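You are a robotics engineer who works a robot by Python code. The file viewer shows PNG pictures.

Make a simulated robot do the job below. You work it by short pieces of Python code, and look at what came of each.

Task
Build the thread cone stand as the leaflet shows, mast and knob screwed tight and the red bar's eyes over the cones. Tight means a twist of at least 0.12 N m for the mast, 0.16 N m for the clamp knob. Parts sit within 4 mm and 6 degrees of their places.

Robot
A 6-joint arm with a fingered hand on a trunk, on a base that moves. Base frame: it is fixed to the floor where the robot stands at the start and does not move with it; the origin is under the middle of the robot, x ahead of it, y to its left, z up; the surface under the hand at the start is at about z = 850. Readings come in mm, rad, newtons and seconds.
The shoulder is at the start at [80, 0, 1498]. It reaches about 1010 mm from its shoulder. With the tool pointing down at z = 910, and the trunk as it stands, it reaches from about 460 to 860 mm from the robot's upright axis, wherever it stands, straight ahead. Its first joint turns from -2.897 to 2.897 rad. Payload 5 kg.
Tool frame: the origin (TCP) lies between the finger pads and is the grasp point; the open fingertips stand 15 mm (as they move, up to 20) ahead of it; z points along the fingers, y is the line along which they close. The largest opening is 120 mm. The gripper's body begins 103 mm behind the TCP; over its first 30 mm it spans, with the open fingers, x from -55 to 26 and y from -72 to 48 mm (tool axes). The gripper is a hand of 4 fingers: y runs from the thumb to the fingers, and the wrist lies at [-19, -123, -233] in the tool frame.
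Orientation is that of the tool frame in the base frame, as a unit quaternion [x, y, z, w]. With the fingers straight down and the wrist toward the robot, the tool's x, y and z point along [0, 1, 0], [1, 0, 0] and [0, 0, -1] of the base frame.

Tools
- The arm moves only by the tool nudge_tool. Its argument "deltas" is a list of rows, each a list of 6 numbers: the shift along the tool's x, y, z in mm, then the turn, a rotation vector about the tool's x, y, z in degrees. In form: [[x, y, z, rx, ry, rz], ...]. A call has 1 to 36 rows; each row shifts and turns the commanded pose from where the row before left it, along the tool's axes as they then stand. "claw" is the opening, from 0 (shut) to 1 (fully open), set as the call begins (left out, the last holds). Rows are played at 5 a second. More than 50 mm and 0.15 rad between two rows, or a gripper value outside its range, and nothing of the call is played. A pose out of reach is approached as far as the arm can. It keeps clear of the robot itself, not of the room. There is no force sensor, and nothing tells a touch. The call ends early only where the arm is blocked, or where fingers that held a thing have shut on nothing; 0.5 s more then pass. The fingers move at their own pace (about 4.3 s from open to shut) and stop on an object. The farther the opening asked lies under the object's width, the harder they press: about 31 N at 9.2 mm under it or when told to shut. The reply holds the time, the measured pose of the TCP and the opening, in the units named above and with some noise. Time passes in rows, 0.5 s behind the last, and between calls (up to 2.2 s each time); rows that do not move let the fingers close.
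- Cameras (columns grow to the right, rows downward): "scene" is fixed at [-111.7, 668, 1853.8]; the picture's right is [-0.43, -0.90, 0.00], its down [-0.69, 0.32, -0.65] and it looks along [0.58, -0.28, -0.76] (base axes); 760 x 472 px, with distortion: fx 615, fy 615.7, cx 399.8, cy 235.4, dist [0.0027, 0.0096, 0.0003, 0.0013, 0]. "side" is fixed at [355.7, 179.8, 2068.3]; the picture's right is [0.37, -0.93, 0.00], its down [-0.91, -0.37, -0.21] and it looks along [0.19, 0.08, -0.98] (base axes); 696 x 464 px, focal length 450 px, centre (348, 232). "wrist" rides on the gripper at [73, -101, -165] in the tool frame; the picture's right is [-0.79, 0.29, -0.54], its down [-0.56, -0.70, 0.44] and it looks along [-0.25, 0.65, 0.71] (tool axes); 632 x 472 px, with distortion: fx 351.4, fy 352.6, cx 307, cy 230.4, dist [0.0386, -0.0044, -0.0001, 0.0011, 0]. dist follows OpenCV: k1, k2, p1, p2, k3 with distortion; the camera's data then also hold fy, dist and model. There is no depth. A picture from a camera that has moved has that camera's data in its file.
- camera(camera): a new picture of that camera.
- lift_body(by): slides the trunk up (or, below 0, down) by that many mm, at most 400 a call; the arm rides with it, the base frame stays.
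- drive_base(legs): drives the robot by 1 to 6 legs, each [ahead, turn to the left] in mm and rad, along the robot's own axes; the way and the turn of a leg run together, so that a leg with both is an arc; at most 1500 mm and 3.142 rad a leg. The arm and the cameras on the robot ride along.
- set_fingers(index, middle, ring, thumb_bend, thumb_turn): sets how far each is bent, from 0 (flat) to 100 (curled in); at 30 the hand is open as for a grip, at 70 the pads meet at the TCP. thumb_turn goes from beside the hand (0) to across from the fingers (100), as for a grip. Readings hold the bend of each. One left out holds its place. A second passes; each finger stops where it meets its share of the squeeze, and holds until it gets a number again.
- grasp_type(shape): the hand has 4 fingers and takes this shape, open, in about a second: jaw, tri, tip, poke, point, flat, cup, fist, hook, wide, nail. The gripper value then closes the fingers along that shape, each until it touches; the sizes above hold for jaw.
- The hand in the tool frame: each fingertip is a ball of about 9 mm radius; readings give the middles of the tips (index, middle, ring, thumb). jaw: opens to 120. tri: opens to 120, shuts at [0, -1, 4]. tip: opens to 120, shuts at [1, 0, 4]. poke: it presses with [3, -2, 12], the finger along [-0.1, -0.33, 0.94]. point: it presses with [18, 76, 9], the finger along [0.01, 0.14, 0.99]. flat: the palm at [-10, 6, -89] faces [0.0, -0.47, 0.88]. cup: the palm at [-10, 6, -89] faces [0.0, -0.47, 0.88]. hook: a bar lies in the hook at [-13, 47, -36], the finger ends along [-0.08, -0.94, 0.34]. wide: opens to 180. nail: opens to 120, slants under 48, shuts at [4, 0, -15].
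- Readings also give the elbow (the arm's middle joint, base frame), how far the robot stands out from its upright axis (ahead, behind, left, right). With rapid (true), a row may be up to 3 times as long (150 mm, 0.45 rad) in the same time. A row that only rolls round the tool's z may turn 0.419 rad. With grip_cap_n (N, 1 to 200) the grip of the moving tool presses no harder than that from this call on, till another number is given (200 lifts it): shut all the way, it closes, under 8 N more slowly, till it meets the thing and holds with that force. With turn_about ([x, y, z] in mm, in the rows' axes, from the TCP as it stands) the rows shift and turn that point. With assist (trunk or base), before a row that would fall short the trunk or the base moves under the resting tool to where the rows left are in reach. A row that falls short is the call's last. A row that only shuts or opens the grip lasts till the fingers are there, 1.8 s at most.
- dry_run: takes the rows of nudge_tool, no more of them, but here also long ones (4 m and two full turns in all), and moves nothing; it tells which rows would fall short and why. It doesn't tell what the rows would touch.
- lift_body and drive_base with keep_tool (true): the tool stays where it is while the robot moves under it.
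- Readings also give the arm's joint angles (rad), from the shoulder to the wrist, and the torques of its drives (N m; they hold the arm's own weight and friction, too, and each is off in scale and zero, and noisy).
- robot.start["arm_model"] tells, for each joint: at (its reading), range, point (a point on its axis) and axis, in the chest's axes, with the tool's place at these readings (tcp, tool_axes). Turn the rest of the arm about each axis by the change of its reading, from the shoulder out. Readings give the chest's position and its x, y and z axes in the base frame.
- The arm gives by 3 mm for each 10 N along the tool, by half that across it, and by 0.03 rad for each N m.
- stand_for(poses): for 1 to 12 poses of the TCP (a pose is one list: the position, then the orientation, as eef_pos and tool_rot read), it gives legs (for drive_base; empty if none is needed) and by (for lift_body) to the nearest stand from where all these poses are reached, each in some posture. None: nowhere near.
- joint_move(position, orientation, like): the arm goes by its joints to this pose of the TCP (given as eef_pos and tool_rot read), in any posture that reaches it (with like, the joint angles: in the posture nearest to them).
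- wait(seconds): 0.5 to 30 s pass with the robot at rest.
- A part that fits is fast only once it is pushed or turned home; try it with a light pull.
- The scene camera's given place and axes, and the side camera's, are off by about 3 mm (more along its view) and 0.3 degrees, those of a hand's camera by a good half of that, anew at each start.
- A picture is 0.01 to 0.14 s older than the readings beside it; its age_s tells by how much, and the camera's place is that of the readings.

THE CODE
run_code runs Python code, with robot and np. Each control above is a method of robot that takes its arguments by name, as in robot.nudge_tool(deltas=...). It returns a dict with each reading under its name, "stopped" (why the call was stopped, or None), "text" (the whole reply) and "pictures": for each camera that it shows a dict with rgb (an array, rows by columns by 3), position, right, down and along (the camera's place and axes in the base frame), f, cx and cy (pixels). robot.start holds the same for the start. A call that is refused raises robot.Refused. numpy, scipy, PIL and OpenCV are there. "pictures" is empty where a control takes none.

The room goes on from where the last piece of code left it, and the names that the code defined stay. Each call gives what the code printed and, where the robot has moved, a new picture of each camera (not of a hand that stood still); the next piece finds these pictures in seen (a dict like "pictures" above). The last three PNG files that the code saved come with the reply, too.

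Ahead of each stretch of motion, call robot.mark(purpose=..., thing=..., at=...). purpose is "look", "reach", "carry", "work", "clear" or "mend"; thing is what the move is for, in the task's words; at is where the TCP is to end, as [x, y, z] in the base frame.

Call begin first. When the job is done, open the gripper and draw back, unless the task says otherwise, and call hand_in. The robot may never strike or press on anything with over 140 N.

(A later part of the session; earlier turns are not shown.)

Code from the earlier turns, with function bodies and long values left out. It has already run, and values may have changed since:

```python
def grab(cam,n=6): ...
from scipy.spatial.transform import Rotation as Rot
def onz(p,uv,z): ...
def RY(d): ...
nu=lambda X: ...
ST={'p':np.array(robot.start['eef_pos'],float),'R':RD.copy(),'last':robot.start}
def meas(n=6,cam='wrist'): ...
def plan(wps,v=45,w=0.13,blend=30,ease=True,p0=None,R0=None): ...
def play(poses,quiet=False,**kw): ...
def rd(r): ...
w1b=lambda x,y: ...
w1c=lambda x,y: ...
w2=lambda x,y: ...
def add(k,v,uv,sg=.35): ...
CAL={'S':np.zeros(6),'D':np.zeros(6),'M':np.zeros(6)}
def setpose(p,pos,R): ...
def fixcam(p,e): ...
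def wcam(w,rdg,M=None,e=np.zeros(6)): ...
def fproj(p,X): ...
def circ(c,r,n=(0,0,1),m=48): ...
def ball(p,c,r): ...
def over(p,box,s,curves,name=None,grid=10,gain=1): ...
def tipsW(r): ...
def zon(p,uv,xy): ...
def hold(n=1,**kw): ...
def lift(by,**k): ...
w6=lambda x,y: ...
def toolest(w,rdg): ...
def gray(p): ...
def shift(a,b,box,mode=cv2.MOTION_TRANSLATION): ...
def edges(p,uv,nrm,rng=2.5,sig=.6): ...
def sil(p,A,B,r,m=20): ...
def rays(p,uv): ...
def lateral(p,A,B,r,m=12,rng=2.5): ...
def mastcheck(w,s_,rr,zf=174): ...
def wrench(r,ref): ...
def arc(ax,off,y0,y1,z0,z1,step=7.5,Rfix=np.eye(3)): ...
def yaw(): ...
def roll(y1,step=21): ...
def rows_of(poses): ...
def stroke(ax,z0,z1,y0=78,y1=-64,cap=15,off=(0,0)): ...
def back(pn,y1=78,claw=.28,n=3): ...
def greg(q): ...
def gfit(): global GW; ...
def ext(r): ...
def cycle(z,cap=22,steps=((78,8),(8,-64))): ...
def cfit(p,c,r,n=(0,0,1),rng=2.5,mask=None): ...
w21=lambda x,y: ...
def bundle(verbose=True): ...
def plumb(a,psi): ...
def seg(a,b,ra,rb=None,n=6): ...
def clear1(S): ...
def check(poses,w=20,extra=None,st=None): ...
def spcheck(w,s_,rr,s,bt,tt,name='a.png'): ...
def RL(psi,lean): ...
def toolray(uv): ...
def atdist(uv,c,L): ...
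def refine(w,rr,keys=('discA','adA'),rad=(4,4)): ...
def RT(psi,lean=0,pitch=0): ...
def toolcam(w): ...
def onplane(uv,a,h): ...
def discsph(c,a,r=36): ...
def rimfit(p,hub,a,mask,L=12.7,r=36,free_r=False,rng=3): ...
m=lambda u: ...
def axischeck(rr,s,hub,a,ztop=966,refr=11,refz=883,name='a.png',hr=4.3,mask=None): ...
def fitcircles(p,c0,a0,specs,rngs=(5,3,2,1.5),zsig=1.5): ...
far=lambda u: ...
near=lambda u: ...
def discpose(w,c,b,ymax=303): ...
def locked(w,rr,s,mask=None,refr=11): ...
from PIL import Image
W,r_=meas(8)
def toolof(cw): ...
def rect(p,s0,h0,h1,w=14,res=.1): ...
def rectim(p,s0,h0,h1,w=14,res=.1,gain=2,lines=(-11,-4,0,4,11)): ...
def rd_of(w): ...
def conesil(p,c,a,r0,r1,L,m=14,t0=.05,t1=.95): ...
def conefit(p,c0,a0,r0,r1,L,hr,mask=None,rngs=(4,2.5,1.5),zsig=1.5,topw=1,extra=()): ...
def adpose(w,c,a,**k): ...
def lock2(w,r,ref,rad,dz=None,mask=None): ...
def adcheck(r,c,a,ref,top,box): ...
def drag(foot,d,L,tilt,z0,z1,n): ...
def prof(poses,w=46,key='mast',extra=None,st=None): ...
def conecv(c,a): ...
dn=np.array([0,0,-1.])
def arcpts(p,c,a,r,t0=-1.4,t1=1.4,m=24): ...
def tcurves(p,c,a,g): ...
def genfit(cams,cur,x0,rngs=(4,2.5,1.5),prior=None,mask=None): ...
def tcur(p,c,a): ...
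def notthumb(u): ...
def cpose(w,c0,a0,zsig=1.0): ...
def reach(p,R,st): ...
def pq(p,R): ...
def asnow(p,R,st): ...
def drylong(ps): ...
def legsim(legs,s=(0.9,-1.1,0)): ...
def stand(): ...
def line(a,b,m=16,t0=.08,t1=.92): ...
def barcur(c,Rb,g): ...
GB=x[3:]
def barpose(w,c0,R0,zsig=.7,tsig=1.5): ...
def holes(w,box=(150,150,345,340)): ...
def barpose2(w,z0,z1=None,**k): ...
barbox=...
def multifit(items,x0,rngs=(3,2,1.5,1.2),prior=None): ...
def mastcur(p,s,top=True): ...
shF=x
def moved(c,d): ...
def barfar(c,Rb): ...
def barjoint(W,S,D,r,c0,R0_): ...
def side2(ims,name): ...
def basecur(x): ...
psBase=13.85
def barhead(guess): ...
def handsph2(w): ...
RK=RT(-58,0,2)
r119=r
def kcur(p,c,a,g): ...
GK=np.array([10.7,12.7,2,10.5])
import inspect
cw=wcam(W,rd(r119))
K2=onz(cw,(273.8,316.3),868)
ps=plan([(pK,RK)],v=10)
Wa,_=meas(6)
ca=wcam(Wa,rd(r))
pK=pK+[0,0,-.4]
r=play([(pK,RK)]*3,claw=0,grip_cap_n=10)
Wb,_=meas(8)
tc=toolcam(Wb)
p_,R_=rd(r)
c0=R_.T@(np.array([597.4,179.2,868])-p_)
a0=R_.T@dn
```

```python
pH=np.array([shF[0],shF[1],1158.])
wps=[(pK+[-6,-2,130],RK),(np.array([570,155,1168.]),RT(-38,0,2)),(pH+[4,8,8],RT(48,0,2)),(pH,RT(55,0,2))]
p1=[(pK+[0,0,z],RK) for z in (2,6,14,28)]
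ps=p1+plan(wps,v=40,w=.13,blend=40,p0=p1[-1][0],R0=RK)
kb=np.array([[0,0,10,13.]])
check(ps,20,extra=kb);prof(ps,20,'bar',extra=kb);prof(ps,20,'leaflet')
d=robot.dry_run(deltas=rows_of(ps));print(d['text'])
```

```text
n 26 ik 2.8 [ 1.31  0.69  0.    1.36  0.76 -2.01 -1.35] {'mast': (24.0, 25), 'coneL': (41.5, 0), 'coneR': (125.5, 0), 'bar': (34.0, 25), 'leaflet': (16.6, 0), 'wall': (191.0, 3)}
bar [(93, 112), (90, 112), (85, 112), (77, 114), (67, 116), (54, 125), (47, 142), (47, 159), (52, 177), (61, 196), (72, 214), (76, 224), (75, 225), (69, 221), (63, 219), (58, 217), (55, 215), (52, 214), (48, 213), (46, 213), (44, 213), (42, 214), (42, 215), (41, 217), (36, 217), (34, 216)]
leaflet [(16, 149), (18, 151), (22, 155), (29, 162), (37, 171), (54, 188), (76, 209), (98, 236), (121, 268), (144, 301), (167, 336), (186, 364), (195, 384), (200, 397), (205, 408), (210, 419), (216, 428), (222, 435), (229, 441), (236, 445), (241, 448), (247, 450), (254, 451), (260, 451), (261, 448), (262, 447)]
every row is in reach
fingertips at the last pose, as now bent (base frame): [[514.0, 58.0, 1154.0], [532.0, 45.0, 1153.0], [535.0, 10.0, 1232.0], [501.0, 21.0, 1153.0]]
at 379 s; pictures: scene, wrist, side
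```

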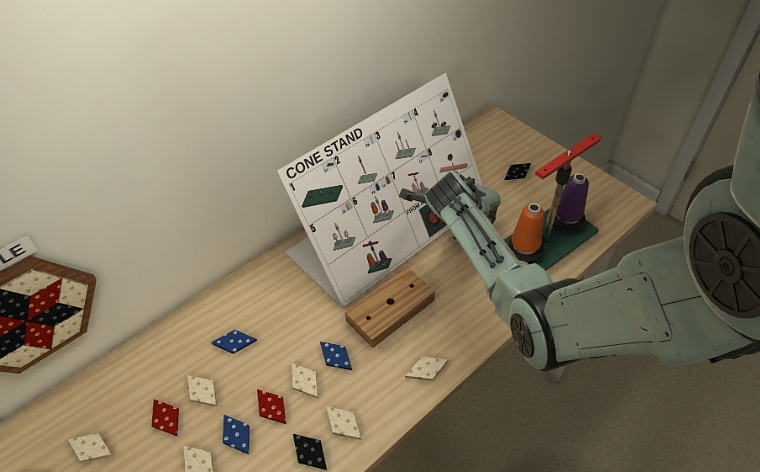

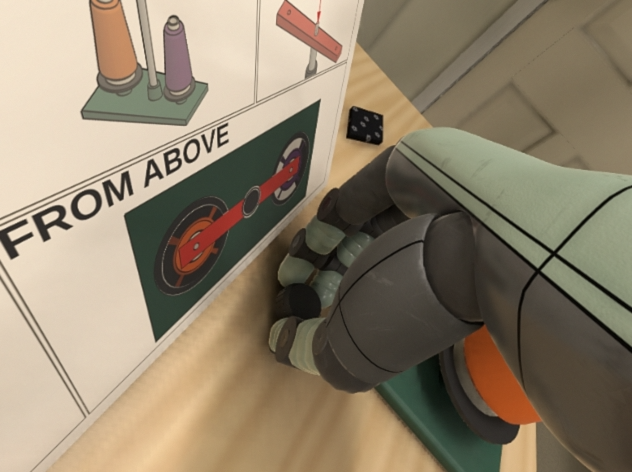

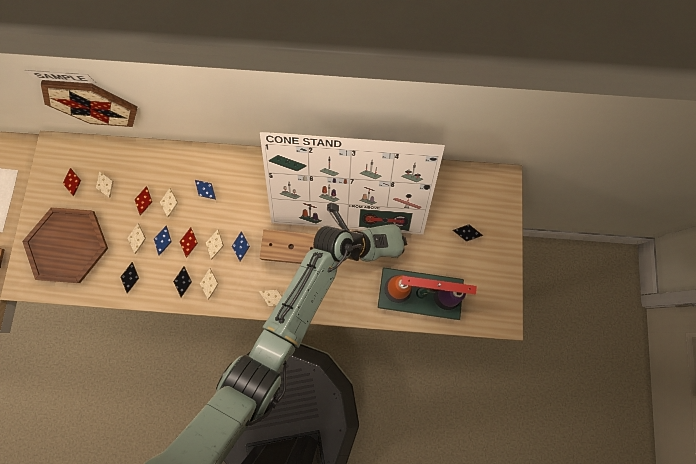

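```python
print([j['range'] for j in robot.start['arm_model']['joints']] if 'joints' in robot.start['arm_model'] else robot.start['arm_model'].keys())
robot.mark(purpose='carry',thing='clamp knob',at=[float(shF[0]),float(shF[1]),1126.])
r=play(p1);print(ext(r))
Wc,_=meas(10);tc=toolcam(Wc);r121=r
over(tc,(245,245,345,345),10,kcur(tc,c0,a0,GK),'a.png',gain=1.7)
```

```text
dict_keys(['at', 'range', 'point', 'axis', 'slides', 'tcp', 'tool_axes'])
t 380.2 stop None pos [598.7, 180.7, 896.5] err [1.5 0.8 0.9] rerr [0.2  0.04 0.41] w 17.6
  tips [[11.0, 15.6, 4.6], [-11.2, 16.7, 4.9], [-34.2, -5.2, -78.4], [0.0, -20.0, 2.7]] bend [65.0, 65.0, 100.0, 63.0, 100.0]
  q [0.661, 0.34, 0.0, 1.166, -0.581, -1.119, 1.063] tq [-0.32, 20.32, 0.63, 10.15, -0.65, 0.88, 0.34] chest [-62.5, 288.0, 1555.8] elbow [177.7, 313.5, 1184.5]
[-0.23 -0.51 -0.09  0.09 -0.09  0.15]
at 380 s; pictures: scene, wrist, side, a.png
```

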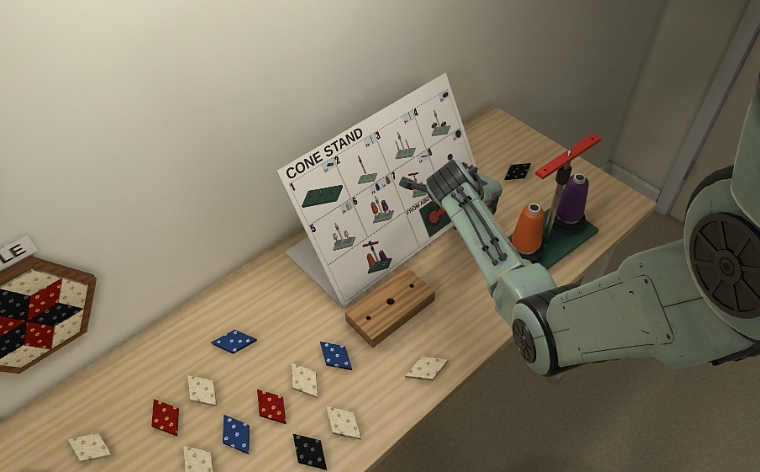

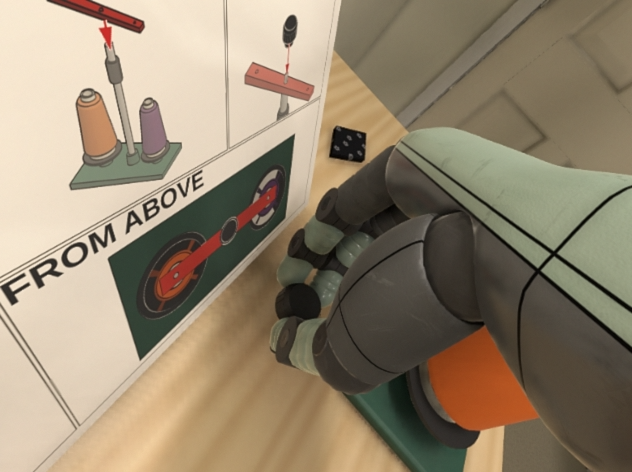

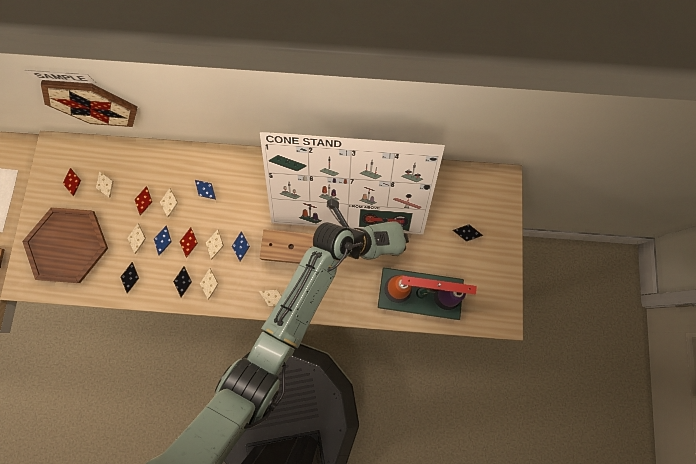

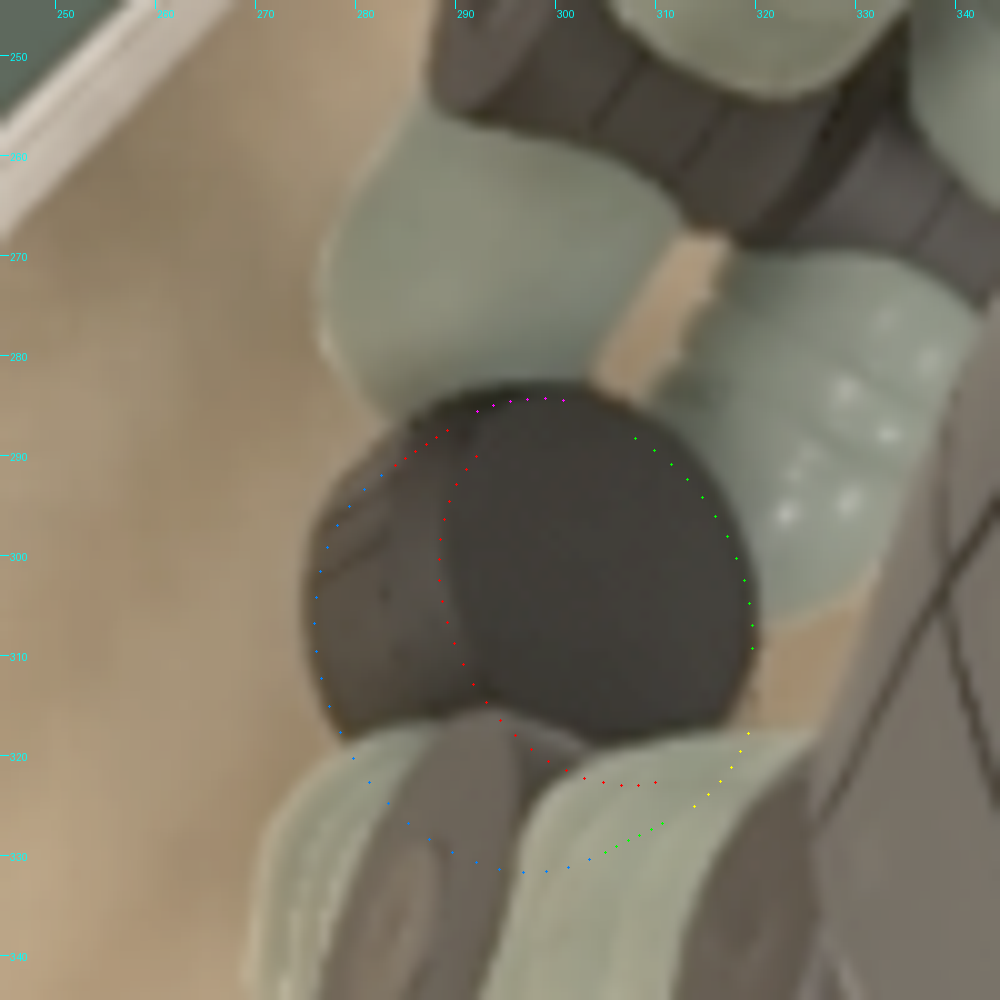

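```python
print(robot.start['arm_model']['range'])
wps=[(pK+[-6,-2,130],RK),(np.array([572,156,1168.]),RT(-38,0,2)),(pH+[4,8,8],RT(44,0,2)),(pH,RT(50,0,2))]
ps=plan(wps,v=40,w=.13,blend=40)
check(ps,20,extra=kb)
r=play(ps+[ps[-1]]);print(ext(r));r122=r
W122,_=meas(12);tc=toolcam(W122);cw=wcam(W122,rd(r))
over(tc,(245,245,345,345),10,kcur(tc,c0,a0,GK),'a.png',gain=1.7)
over(cw,(150,230,350,430),6,barbox(shF+[0,0,7.9],RY(psBase+.3))+[circ(shF+[0,0,18],dn,2.1)] if False else barbox(shF+[0,0,7.9],RY(psBase+.3)),'b.png',gain=1.3)
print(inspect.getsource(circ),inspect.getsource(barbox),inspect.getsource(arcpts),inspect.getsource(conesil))
```

```text
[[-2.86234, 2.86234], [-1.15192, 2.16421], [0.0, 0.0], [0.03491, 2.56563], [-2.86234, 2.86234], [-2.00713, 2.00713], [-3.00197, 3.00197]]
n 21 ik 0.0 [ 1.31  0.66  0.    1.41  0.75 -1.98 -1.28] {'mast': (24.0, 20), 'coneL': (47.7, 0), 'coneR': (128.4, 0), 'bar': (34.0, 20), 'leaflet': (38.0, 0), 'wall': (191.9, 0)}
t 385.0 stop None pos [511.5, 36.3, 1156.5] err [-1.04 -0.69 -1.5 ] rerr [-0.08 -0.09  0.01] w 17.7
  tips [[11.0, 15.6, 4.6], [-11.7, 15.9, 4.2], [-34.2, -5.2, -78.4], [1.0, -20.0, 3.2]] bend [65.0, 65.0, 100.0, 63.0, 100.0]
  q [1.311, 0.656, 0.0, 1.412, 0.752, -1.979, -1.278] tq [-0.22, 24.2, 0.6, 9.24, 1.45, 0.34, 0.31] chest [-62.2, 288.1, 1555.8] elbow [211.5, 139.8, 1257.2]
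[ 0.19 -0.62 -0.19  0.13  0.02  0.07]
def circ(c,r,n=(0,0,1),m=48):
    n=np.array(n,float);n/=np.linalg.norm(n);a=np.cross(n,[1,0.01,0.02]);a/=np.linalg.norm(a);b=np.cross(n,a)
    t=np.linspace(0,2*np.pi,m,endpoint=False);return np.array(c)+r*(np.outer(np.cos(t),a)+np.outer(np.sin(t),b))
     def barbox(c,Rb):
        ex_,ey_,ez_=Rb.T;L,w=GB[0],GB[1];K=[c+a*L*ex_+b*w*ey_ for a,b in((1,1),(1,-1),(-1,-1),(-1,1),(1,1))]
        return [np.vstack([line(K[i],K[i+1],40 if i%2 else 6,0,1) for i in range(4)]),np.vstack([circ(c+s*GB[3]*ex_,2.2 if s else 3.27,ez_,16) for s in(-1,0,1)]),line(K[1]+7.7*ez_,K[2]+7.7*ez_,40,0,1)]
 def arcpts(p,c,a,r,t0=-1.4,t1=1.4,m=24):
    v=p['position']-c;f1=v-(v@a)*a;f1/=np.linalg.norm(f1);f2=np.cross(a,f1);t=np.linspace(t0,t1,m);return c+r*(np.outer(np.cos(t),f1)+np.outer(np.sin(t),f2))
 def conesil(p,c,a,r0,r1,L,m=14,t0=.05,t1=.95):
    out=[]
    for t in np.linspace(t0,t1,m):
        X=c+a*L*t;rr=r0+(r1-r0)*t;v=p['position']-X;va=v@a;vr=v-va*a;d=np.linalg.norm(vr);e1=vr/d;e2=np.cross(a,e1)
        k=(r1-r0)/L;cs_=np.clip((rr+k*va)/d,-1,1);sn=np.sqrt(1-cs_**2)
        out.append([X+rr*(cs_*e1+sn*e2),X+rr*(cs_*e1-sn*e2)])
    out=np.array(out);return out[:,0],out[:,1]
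at 385 s; pictures: scene, wrist, side, a.png, b.png
```

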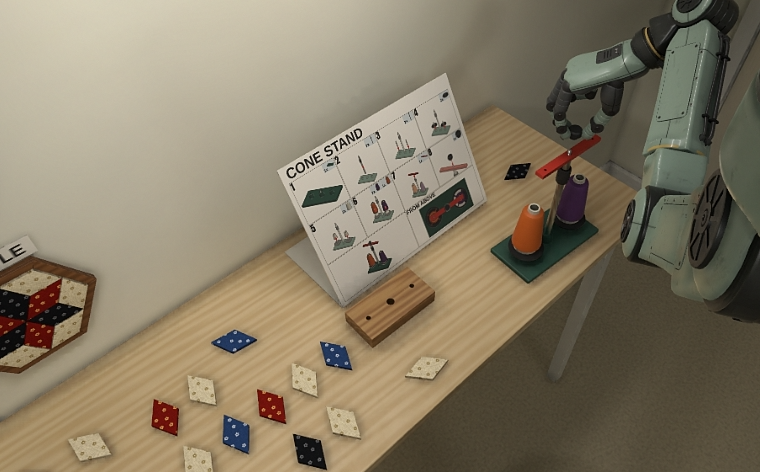

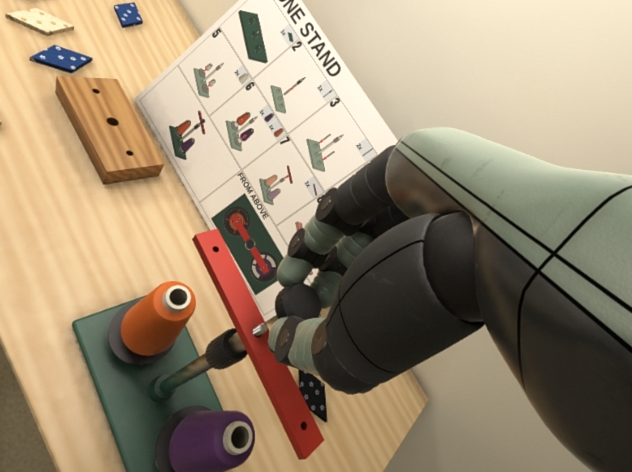

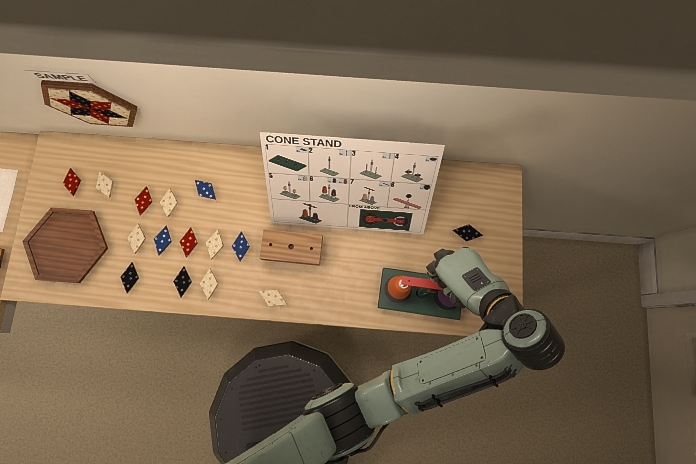

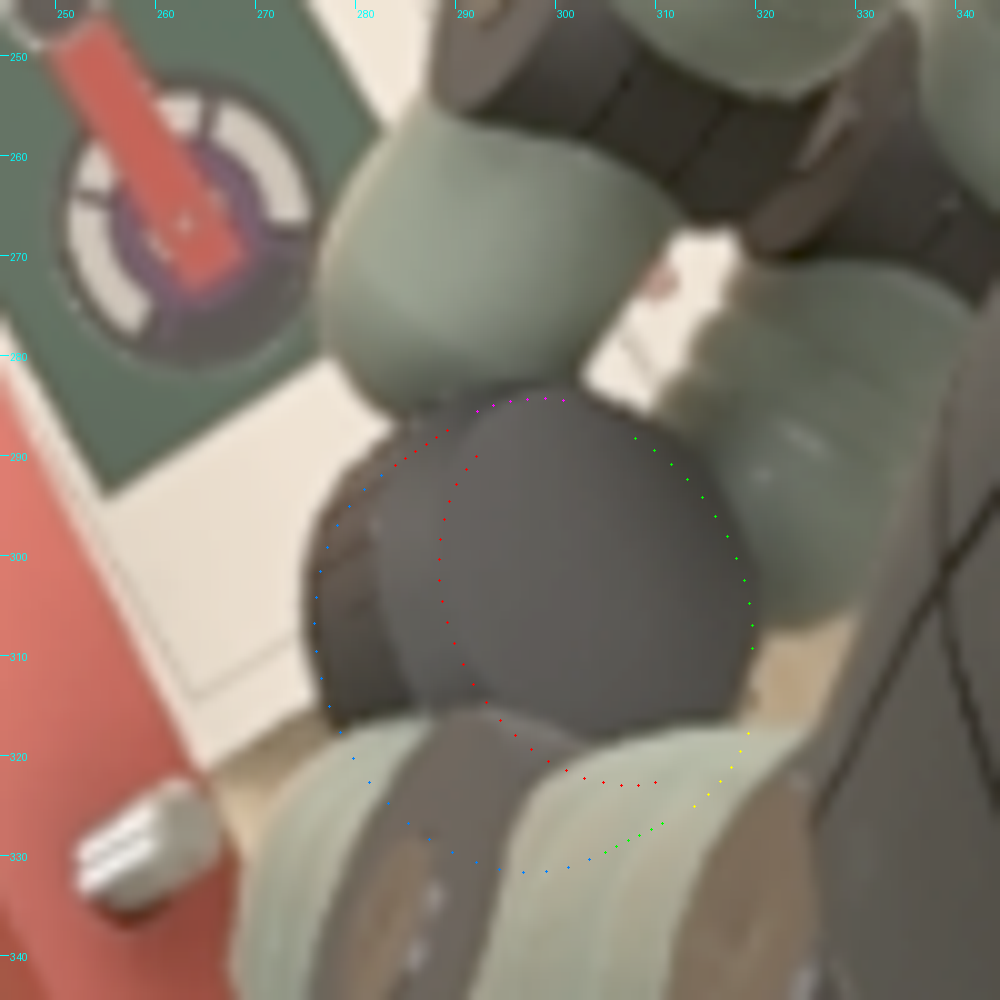

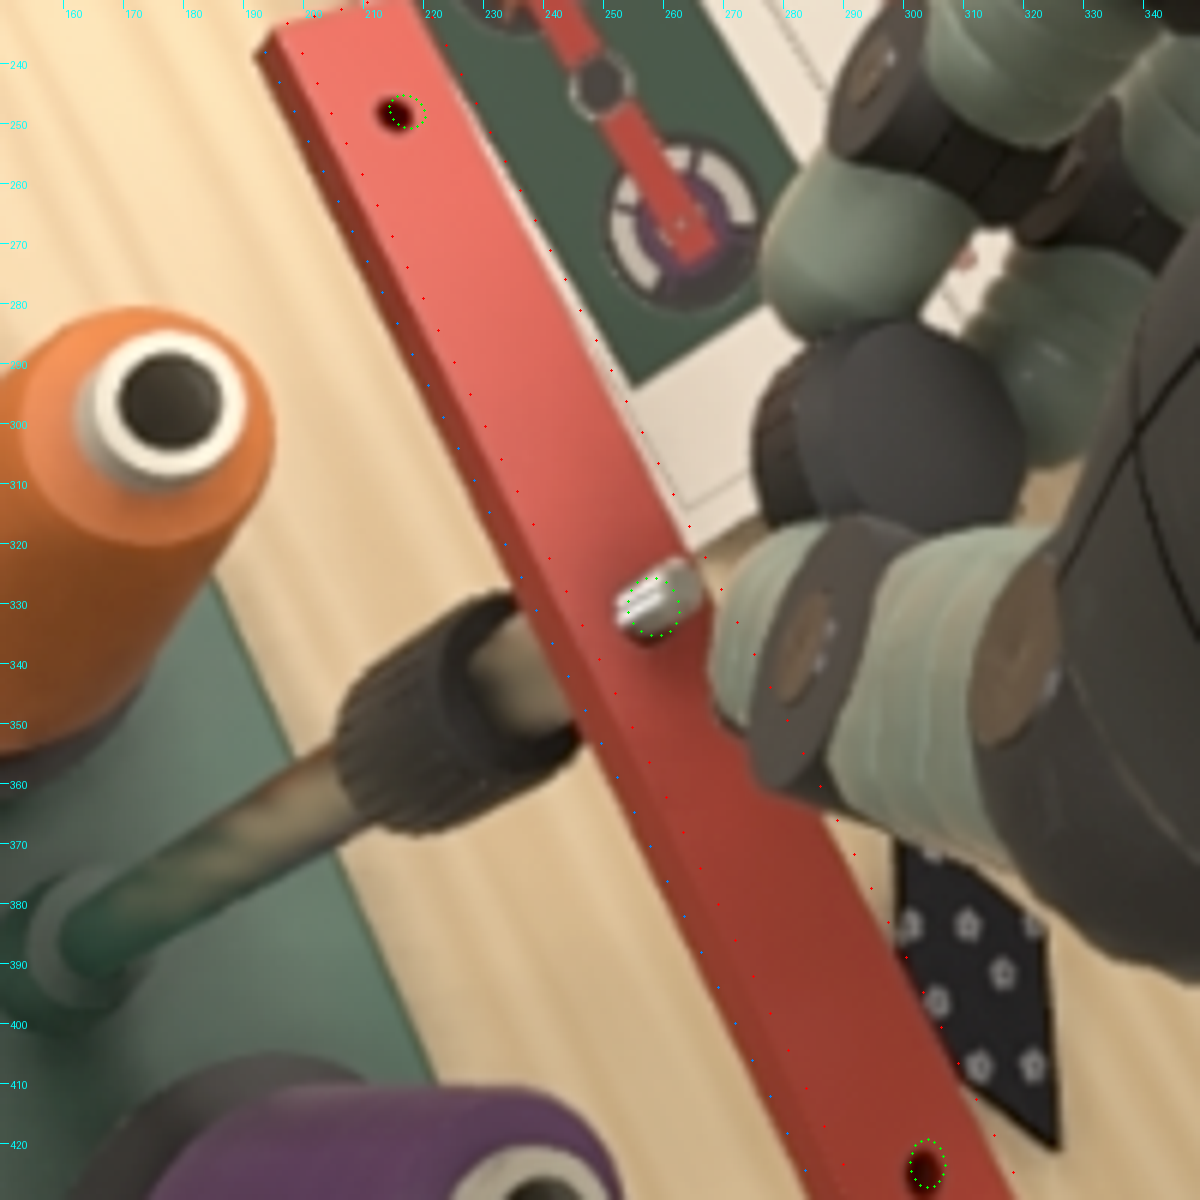

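```python
cw=wcam(W122,rd(r122))
def barw(c,Rb):
    ex_,ey_,ez_=Rb.T;L,w,t,d,r0,r1=GB
    return [circ(c+d*ex_,r1+.1,ez_,16),circ(c-d*ex_,r1+.1,ez_,16),line(c+w*ey_+5*ex_,c+w*ey_+78*ex_),line(c+w*ey_-40*ex_,c+w*ey_-78*ex_),line(c-w*ey_+t*ez_+15*ex_,c-w*ey_+t*ez_+78*ex_),line(c-w*ey_+t*ez_-15*ex_,c-w*ey_+t*ez_-78*ex_),line(c+L*ex_-w*ey_,c+L*ex_+w*ey_,6)]
bp=lambda x:(shF+[x[0],x[1],7.9+x[2]],RY(x[3])@Rot.from_rotvec(np.radians([x[4],x[5],0])).as_matrix())
x,e=multifit([(lambda x:cw,lambda p,x:barw(*bp(x)),None,1,1)],[-1,0,0,psBase,0,0],prior=lambda x:np.r_[x[4]/.1,x[5]/.1])
print(x,e);xb122=x
cB,RBb=bp(x)
# stud
def stud(p,t):
    s1,s2=conesil(p,t+1*dn,dn,3,3,9,8,.1,.9)
    return [arcpts(p,t+.9*dn,dn,3,1.6,2.2,5),arcpts(p,t+.9*dn,dn,3,-2.2,-1.6,5),arcpts(p,t,dn,2.1,np.pi-.8,np.pi+.8,6),s1,s2]
over(cw,(245,315,275,345),30,stud(cw,cB+[0,0,10.2])+[circ(cB+[0,0,10.2],2.1),circ(cB,3.27)],'a.png',grid=5)
over(cw,(150,220,350,470),6,barw(cB,RBb)+mastcur(cw,cB-[0,0,7.9],False),'b.png',gain=1.3)
p_,R_=toolof(cw);print('stud tip in tool',R_.T@(cB+[0,0,10.2]-p_),'world rel',cB+[0,0,10.2]-p_)
```

```text
[-1.8  -0.76  0.94 14.39  0.    0.  ] 0.15058646523127983
stud tip in tool [ 0.62 -2.08 44.49] world rel [ -0.76  -0.07 -44.53]
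at 385 s; pictures: a.png, b.png
```

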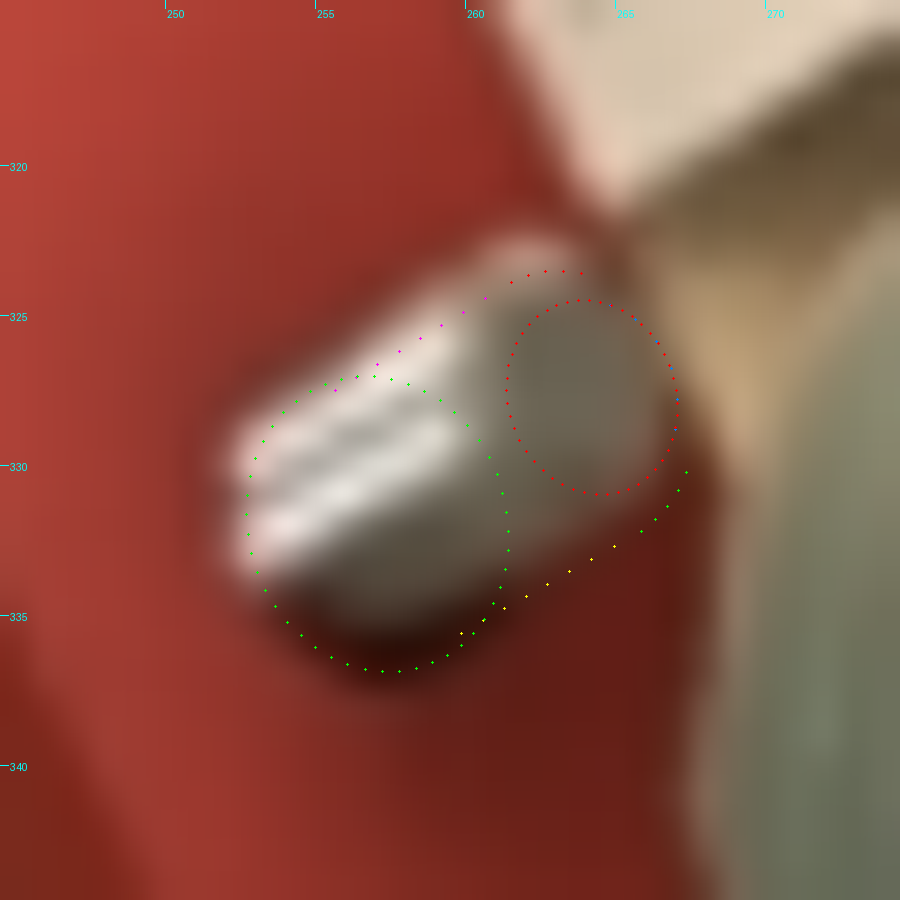

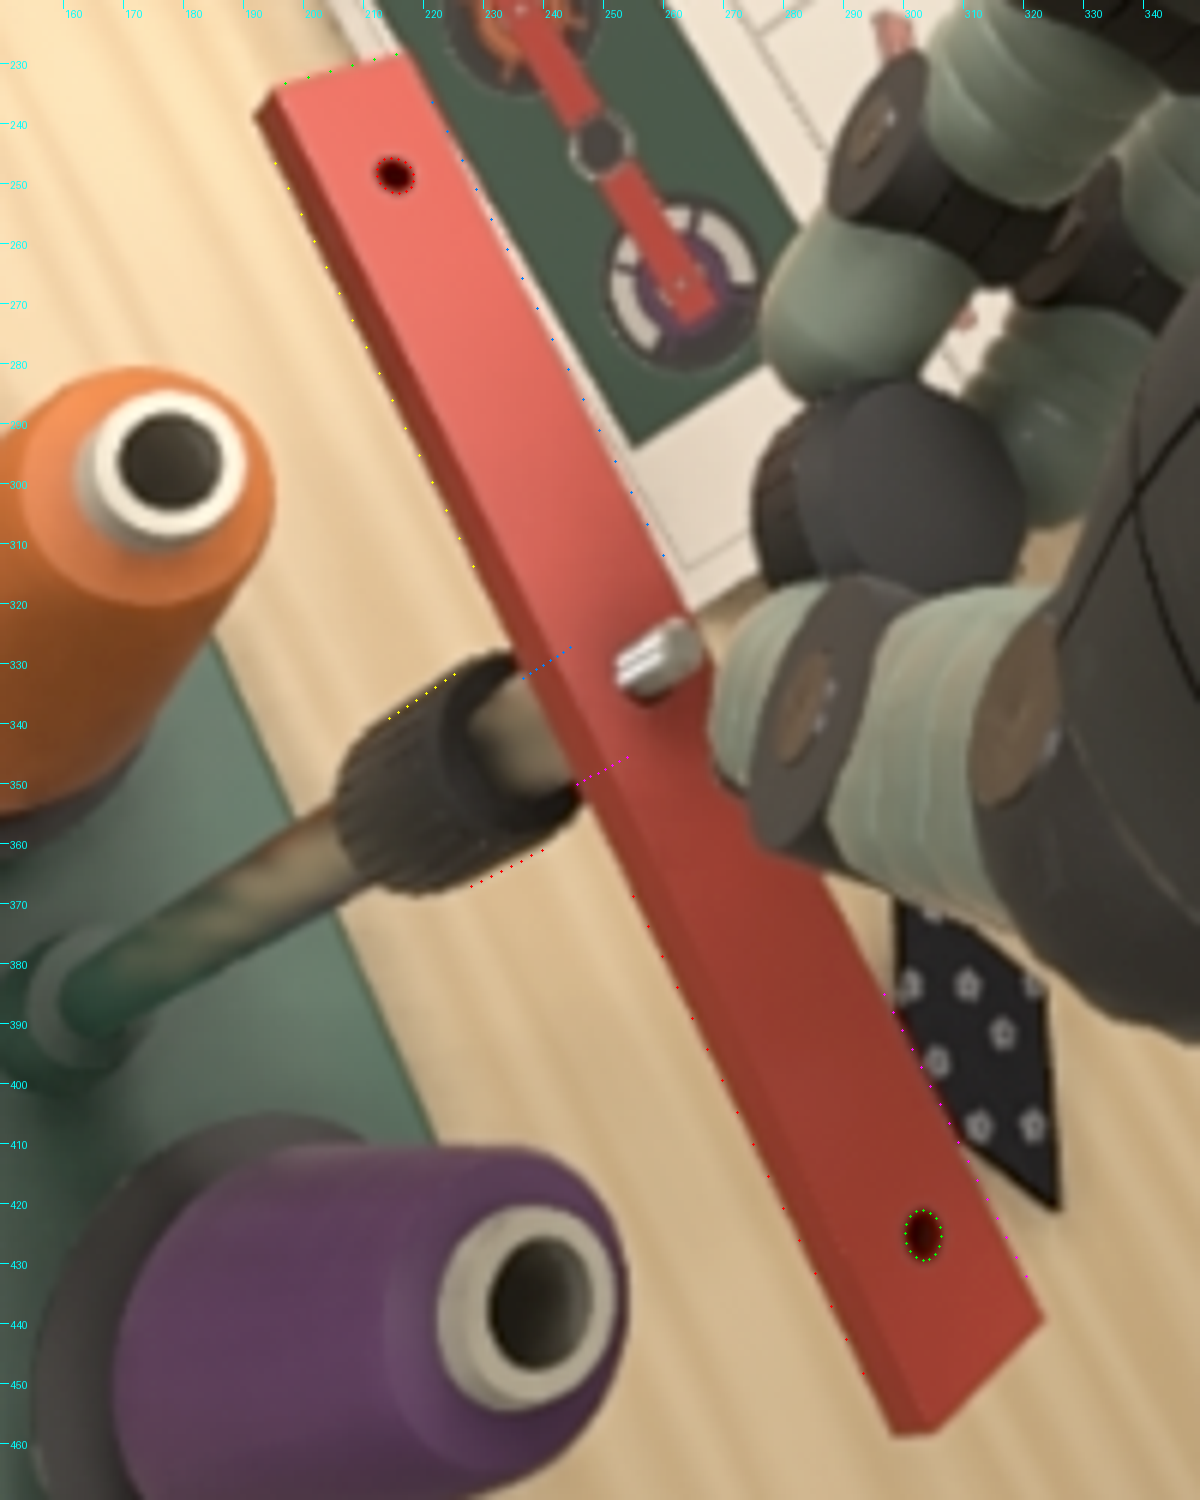

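```python
def kc2(p,c,a,g,mid=False,lim=1.3):
    s1,s2=conesil(p,c+g[2]*a,a,g[1],g[1],g[3]-g[2],6,.15,.85)
    L=[arcpts(p,c,a,g[0],-1.3,1.3),arcpts(p,c,a,g[0],np.pi-.7,np.pi+.7,12),arcpts(p,c+g[3]*a,a,g[1],-1.45,1.45),arcpts(p,c+g[2]*a,a,g[1],1.6,2.1,6),arcpts(p,c+g[2]*a,a,g[1],-2.1,-1.6,6),s1,s2]
    if mid:L.append(arcpts(p,c+g[2]*a,a,g[1],-1.1,1.1,14))
    return L
ta=toolcam(Wa);tb=toolcam(Wb);tcc=toolcam(Wc);td=toolcam(W122)
aA=toolof(ca)[1].T@dn;print(aA)
ray=lambda c:(c-td['position'])/np.linalg.norm(c-td['position'])
mk=lambda u:u[:,1]<315
xg,e=genfit([ta],lambda p,x:kc2(p,x[:3],aA,[x[3],x[4],2.2,x[5]]),[-.2,1.5,.3,10.7,12.7,10.5],rngs=(2.5,1.5,1.2),prior=lambda x:np.r_[(x[2]-.3)/.05],mask=lambda u:u[:,1]<326);print(xg,e)
G2=[xg[3],xg[4],2.2,xg[5]]
ims=[over(ta,(265,275,330,340),10,kc2(ta,xg[:3],aA,G2,True),gain=1.9)]
res=[]
for t in (tb,tcc,td):
    f=lambda x:(x[:3],nu(np.array([x[3],x[4],1.])))
    x,e=genfit([t],lambda p,x:kc2(p,*f(x),G2),[-.7,1.6,-.3,0,-.03],rngs=(2.5,1.5,1.2),prior=lambda x:np.r_[(x[2]+.3)/.05],mask=mk);print(x,np.degrees(x[3:]),e);res.append(f(x))
    ims.append(over(t,(265,275,330,340),10,kc2(t,*f(x),G2,True),gain=1.9))
side2(ims[:2],'a.png');side2(ims[2:],'b.png')
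```

```text
[ 0.   -0.03  1.  ]
[-0.34  1.93  0.3  11.05 13.17 12.29] 0.20378957278730953
[-0.62  2.94 -0.3   0.01 -0.  ] [ 0.5  -0.05] 0.09788821519597635
[-0.67  3.17 -0.3   0.02 -0.03] [ 1.17 -1.67] 0.16211378846447844
[-0.5   2.99 -0.3  -0.01 -0.  ] [-0.83 -0.22] 0.1899765714507068
at 385 s; pictures: a.png, b.png
```

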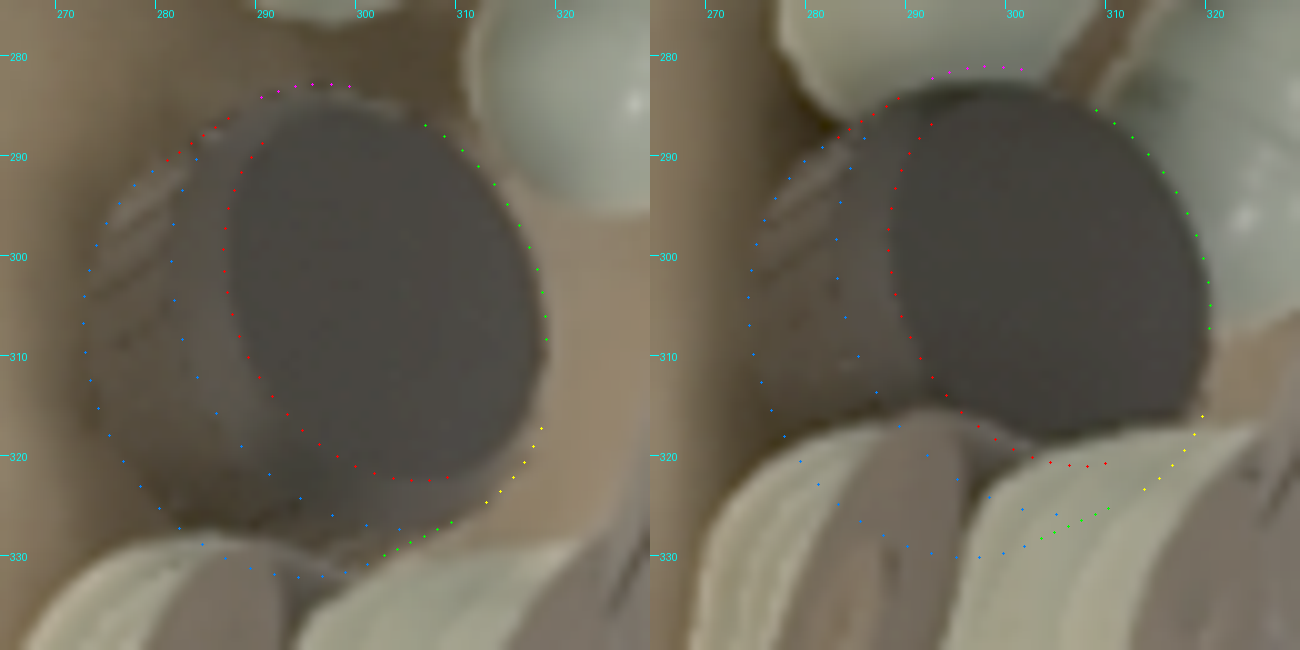

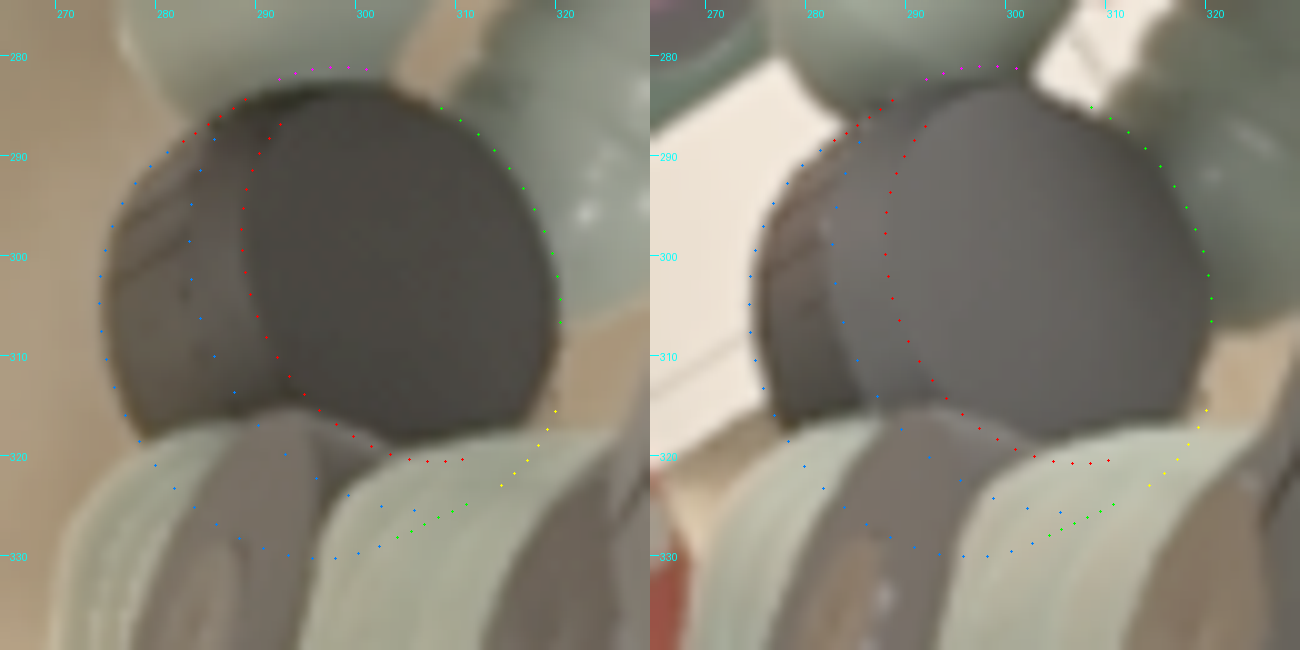

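```python
S122=grab('scene',24);cs=fixcam(S122,CAL['S'])
# lock the scene camera on the bar as fitted in the wrist picture
def bars(c,Rb):
    ex_,ey_,ez_=Rb.T;L,w,t,d,r0,r1=GB
    return [circ(c+d*ex_,r1+.2,ez_,12),circ(c-d*ex_,r1+.2,ez_,12),line(c+w*ey_+15*ex_,c+w*ey_+78*ex_),line(c-w*ey_+t*ez_+20*ex_,c-w*ey_+t*ez_+78*ex_),line(c-w*ey_+t*ez_-20*ex_,c-w*ey_+t*ez_-78*ex_),line(c+L*ex_+t*ez_-w*ey_,c+L*ex_+t*ez_+w*ey_,8),line(c-L*ex_-w*ey_,c-L*ex_+.5*w*ey_,8)]
mv=lambda x:moved(cs,x[0]*cs['right']+x[1]*cs['down'])
xs,e=multifit([(mv,lambda p,x:bars(cB,RBb),None,1,.7)],[0,0]);print(xs,e);cs2=mv(xs)
p_,R_=toolof(cw)
ims=[]
for z in (-.3,-4):
    c=onplane((304.3,302.4),np.array([0,0,1.]),z);cW=p_+R_@c;print(z,c,cW,fproj(cs2,cW[None]))
    k=np.linalg.norm(c-td['position'])/np.linalg.norm(res[2][0]-td['position'])
    ims.append(over(cs2,(555,115,595,165),22,[circ(cW,11*k),arcpts(cs2,cW+12*dn,dn,13*k,-1.57,1.57),arcpts(cs2,cW+(16.2-z)*dn,dn,8.5,-1.57,1.57),circ(cB+[0,0,10],2.1),np.vstack(bars(cB,RBb))],grid=5,gain=1.9))
side2(ims,'a.png')
over(cs2,(555,115,595,165),22,[],'b.png',grid=5,gain=2.2)
```

```text
[1.31 0.23] 0.10828159854055887
-0.3 [-0.42  2.4  -0.3 ] [ 513.35   37.86 1156.88] [[573.81 129.32]]
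-4 [ 1.24  0.07 -4.  ] [ 510.5    37.05 1160.5 ] [[575.61 128.53]]
at 385 s; pictures: a.png, b.png
```

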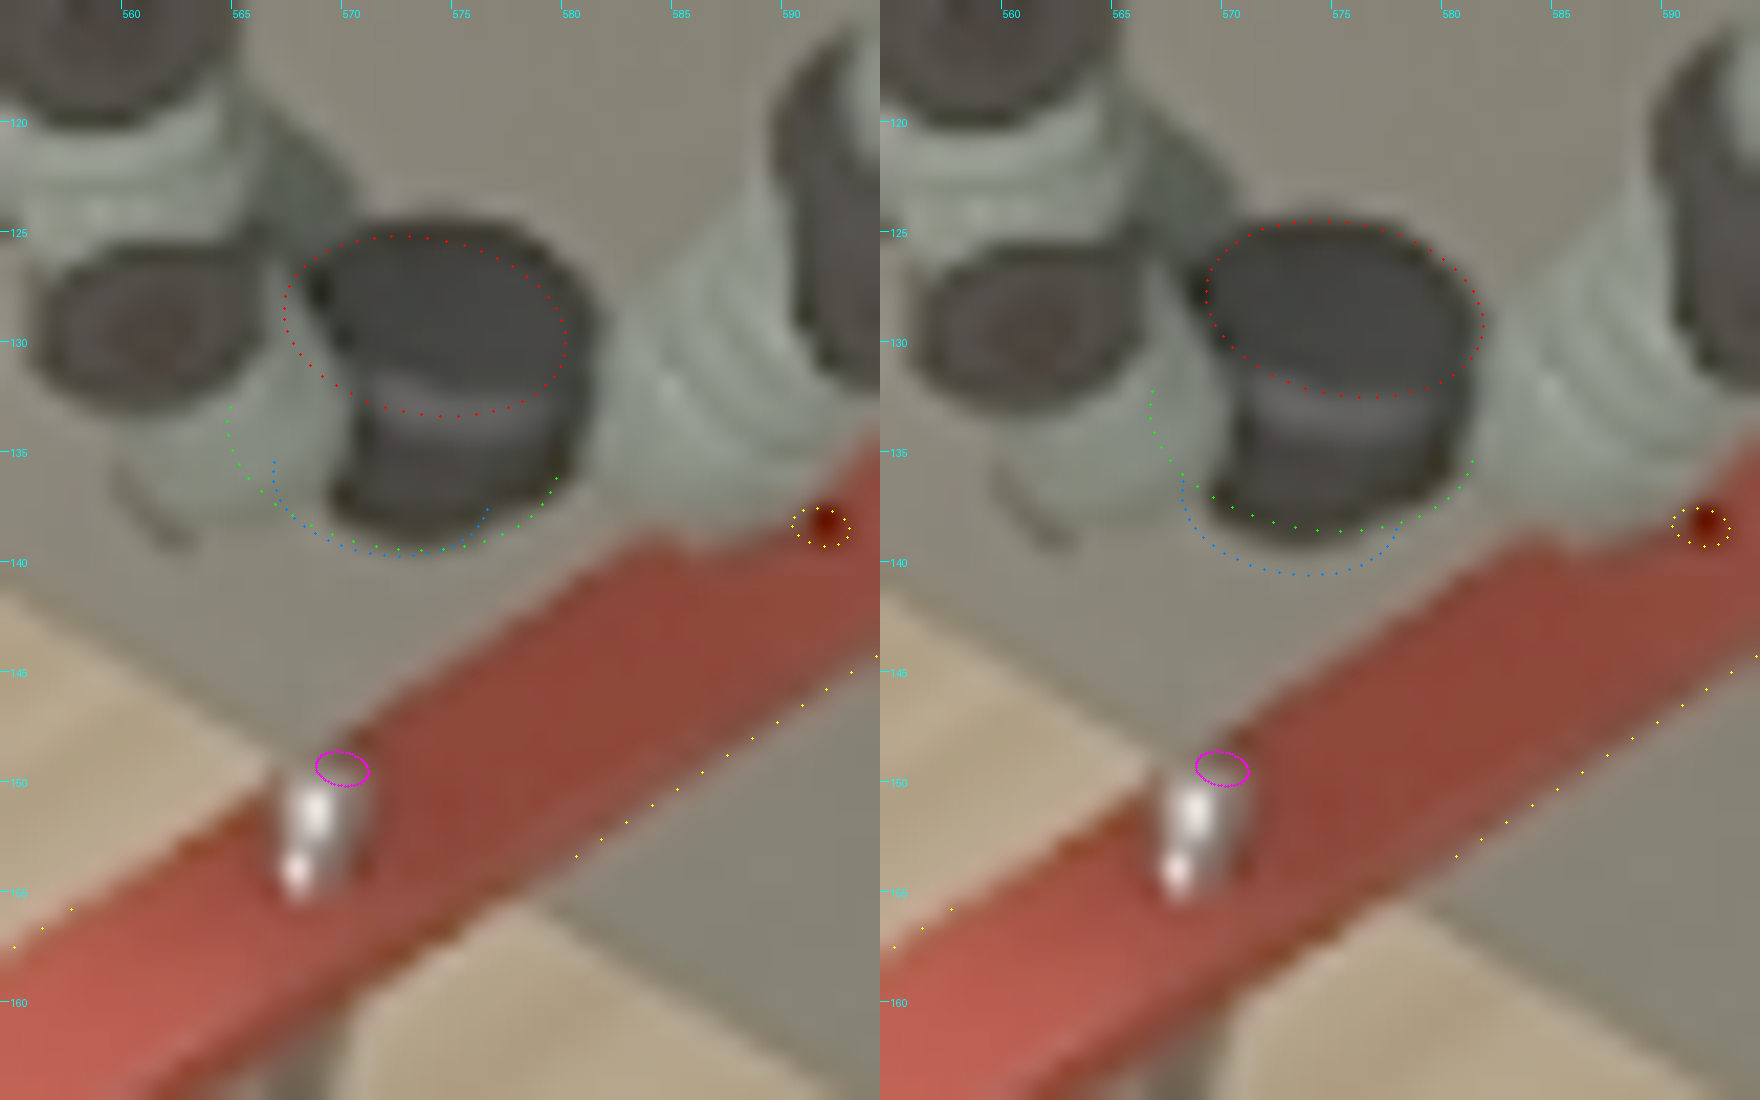

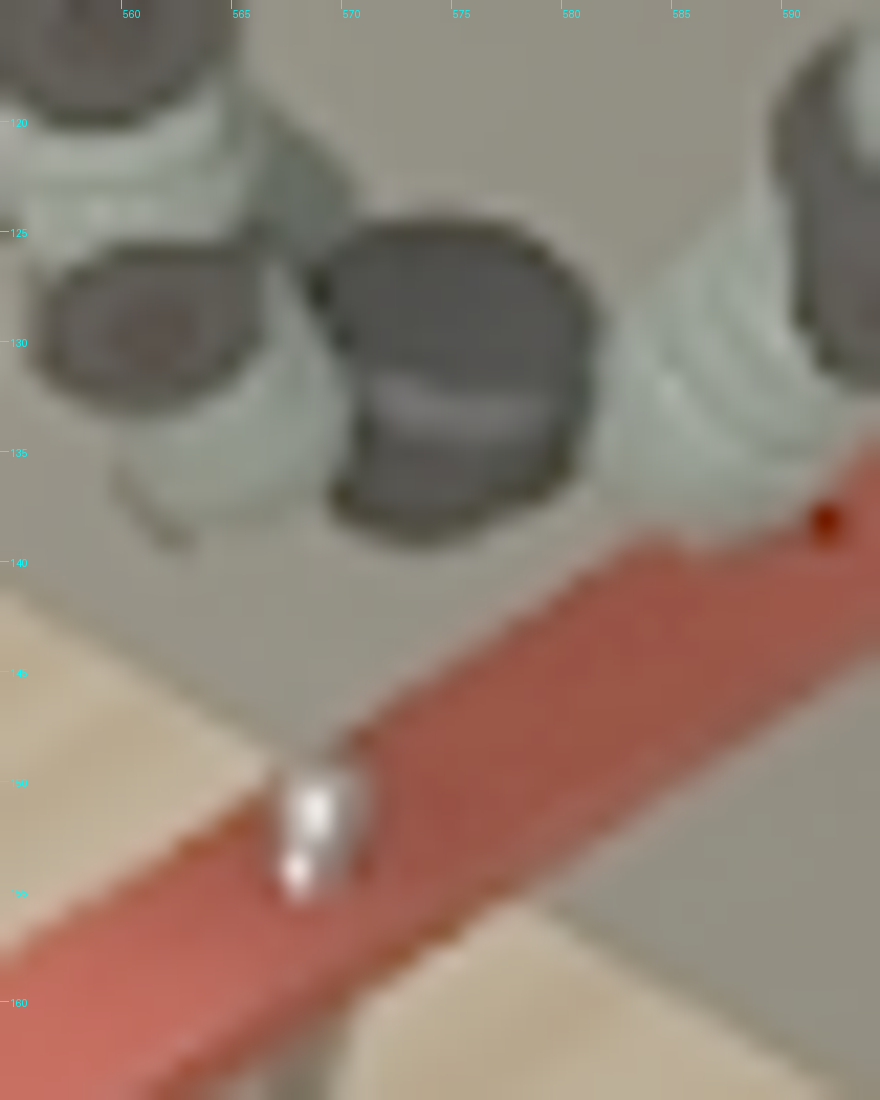

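```python
cK=onplane((304.3,302.4),np.array([0,0,1.]),-3.1);print(cK,p_+R_@cK,cB)
pn=ST['p']+[-.4,-.7,-25.5]
r=play(plan([(pn,ST['R'])],v=9)+[(pn,ST['R'])]);print(ext(r));r123=r
def look(r,n=10,name='a.png',zk=None,free=False):
    W,_=meas(n);S=grab('scene',16);cw=wcam(W,rd(r));cs=fixcam(S,CAL['S'])
    def msk(u):
        I=W['rgb'].astype(float);red=(I[...,0]>1.6*I[...,1])&(I[...,0]>1.6*I[...,2])
        from scipy.ndimage import binary_dilation
        red=binary_dilation(red,iterations=3);ui=np.clip(np.round(u).astype(int),0,[631,471]);return red[ui[:,1],ui[:,0]]&(u[:,1]<468)
    x0=np.array(KS['xb']);x0[:3]+=np.array(r['eef_pos'])-ST['p']-KS['err']
    x,e=multifit([(lambda x:cw,lambda p,x:barw(*bp(x)),msk,1,1.2)],x0,prior=lambda x:np.r_[x[4]/.1,x[5]/.1])
    KS['xb']=x;KS['err']=np.array(r['eef_pos'])-ST['p']
    cB,RBb=bp(x);p_,R_=toolof(cw)
    mv=lambda x:moved(cs,x[0]*cs['right']+x[1]*cs['down']+cB-cB122)
    xs,e2=multifit([(mv,lambda p,x:bars(cB,RBb),None,1,.7)],xs122);cs2=mv(xs)
    kW=p_+R_@KS['c']
    print('bar fit',x,round(e,2),'heading-base',round(x[3]-psBase,2),'| scene lock',xs-xs122,round(e2,2));print('TCP - bar centre',p_-cB,'knob top - bar centre',kW-cB,'bar centre in cmd coords',ST['p']-(p_-cB))
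    side2([over(cw,(215,235,345,385),6,barw(cB,RBb)[:5]+[circ(kW,10.85,R_@KS['a'])],gain=1.6),over(cs2,(550,125,590,165),22,[circ(kW,10.85),arcpts(cs2,kW+11.5*dn,dn,12.8,-1.57,1.57),circ(cB+[0,0,9.6],2.1),np.vstack(bars(cB,RBb))],grid=5,gain=1.9)],name)
    return W,S,cw,cs2,cB
cB122=cB.copy();xs122=xs.copy();KS=dict(xb=xb122,err=np.array([-1.04,-.69,-1.5]),c=cK,a=nu(np.array([0,-.03,1])))
W123,S123,cw,cs2,cB=look(r)
```

```text
[ 0.84  0.63 -3.1 ] [ 511.19   37.25 1159.62] [ 510.74   36.23 1101.77]
t 386.3 stop None pos [512.2, 36.5, 1130.2] err [ 0.06  0.21 -2.3 ] rerr [-0.08 -0.09  0.01] w 17.7
  tips [[11.0, 15.6, 4.6], [-11.7, 15.9, 4.2], [-34.2, -5.2, -78.4], [1.0, -20.0, 3.2]] bend [65.0, 65.0, 100.0, 63.0, 100.0]
  q [1.311, 0.634, 0.0, 1.374, 0.735, -1.934, -1.321] tq [0.0, 24.44, 0.61, 9.19, 1.53, 0.31, 0.29] chest [-62.2, 287.9, 1555.8] elbow [204.3, 146.4, 1253.0]
[-0.06 -0.13 -0.4   0.04 -0.    0.01]
bar fit [-1.34 -0.36  0.54 14.38  0.    0.  ] 0.15 heading-base 0.53 | scene lock [ 0.3  -0.29] 0.1
TCP - bar centre [ 1.   -0.13 28.83] knob top - bar centre [ 0.69  0.82 31.95] bar centre in cmd coords [ 511.15   36.42 1103.67]
at 386 s; pictures: scene, wrist, side, a.png
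```

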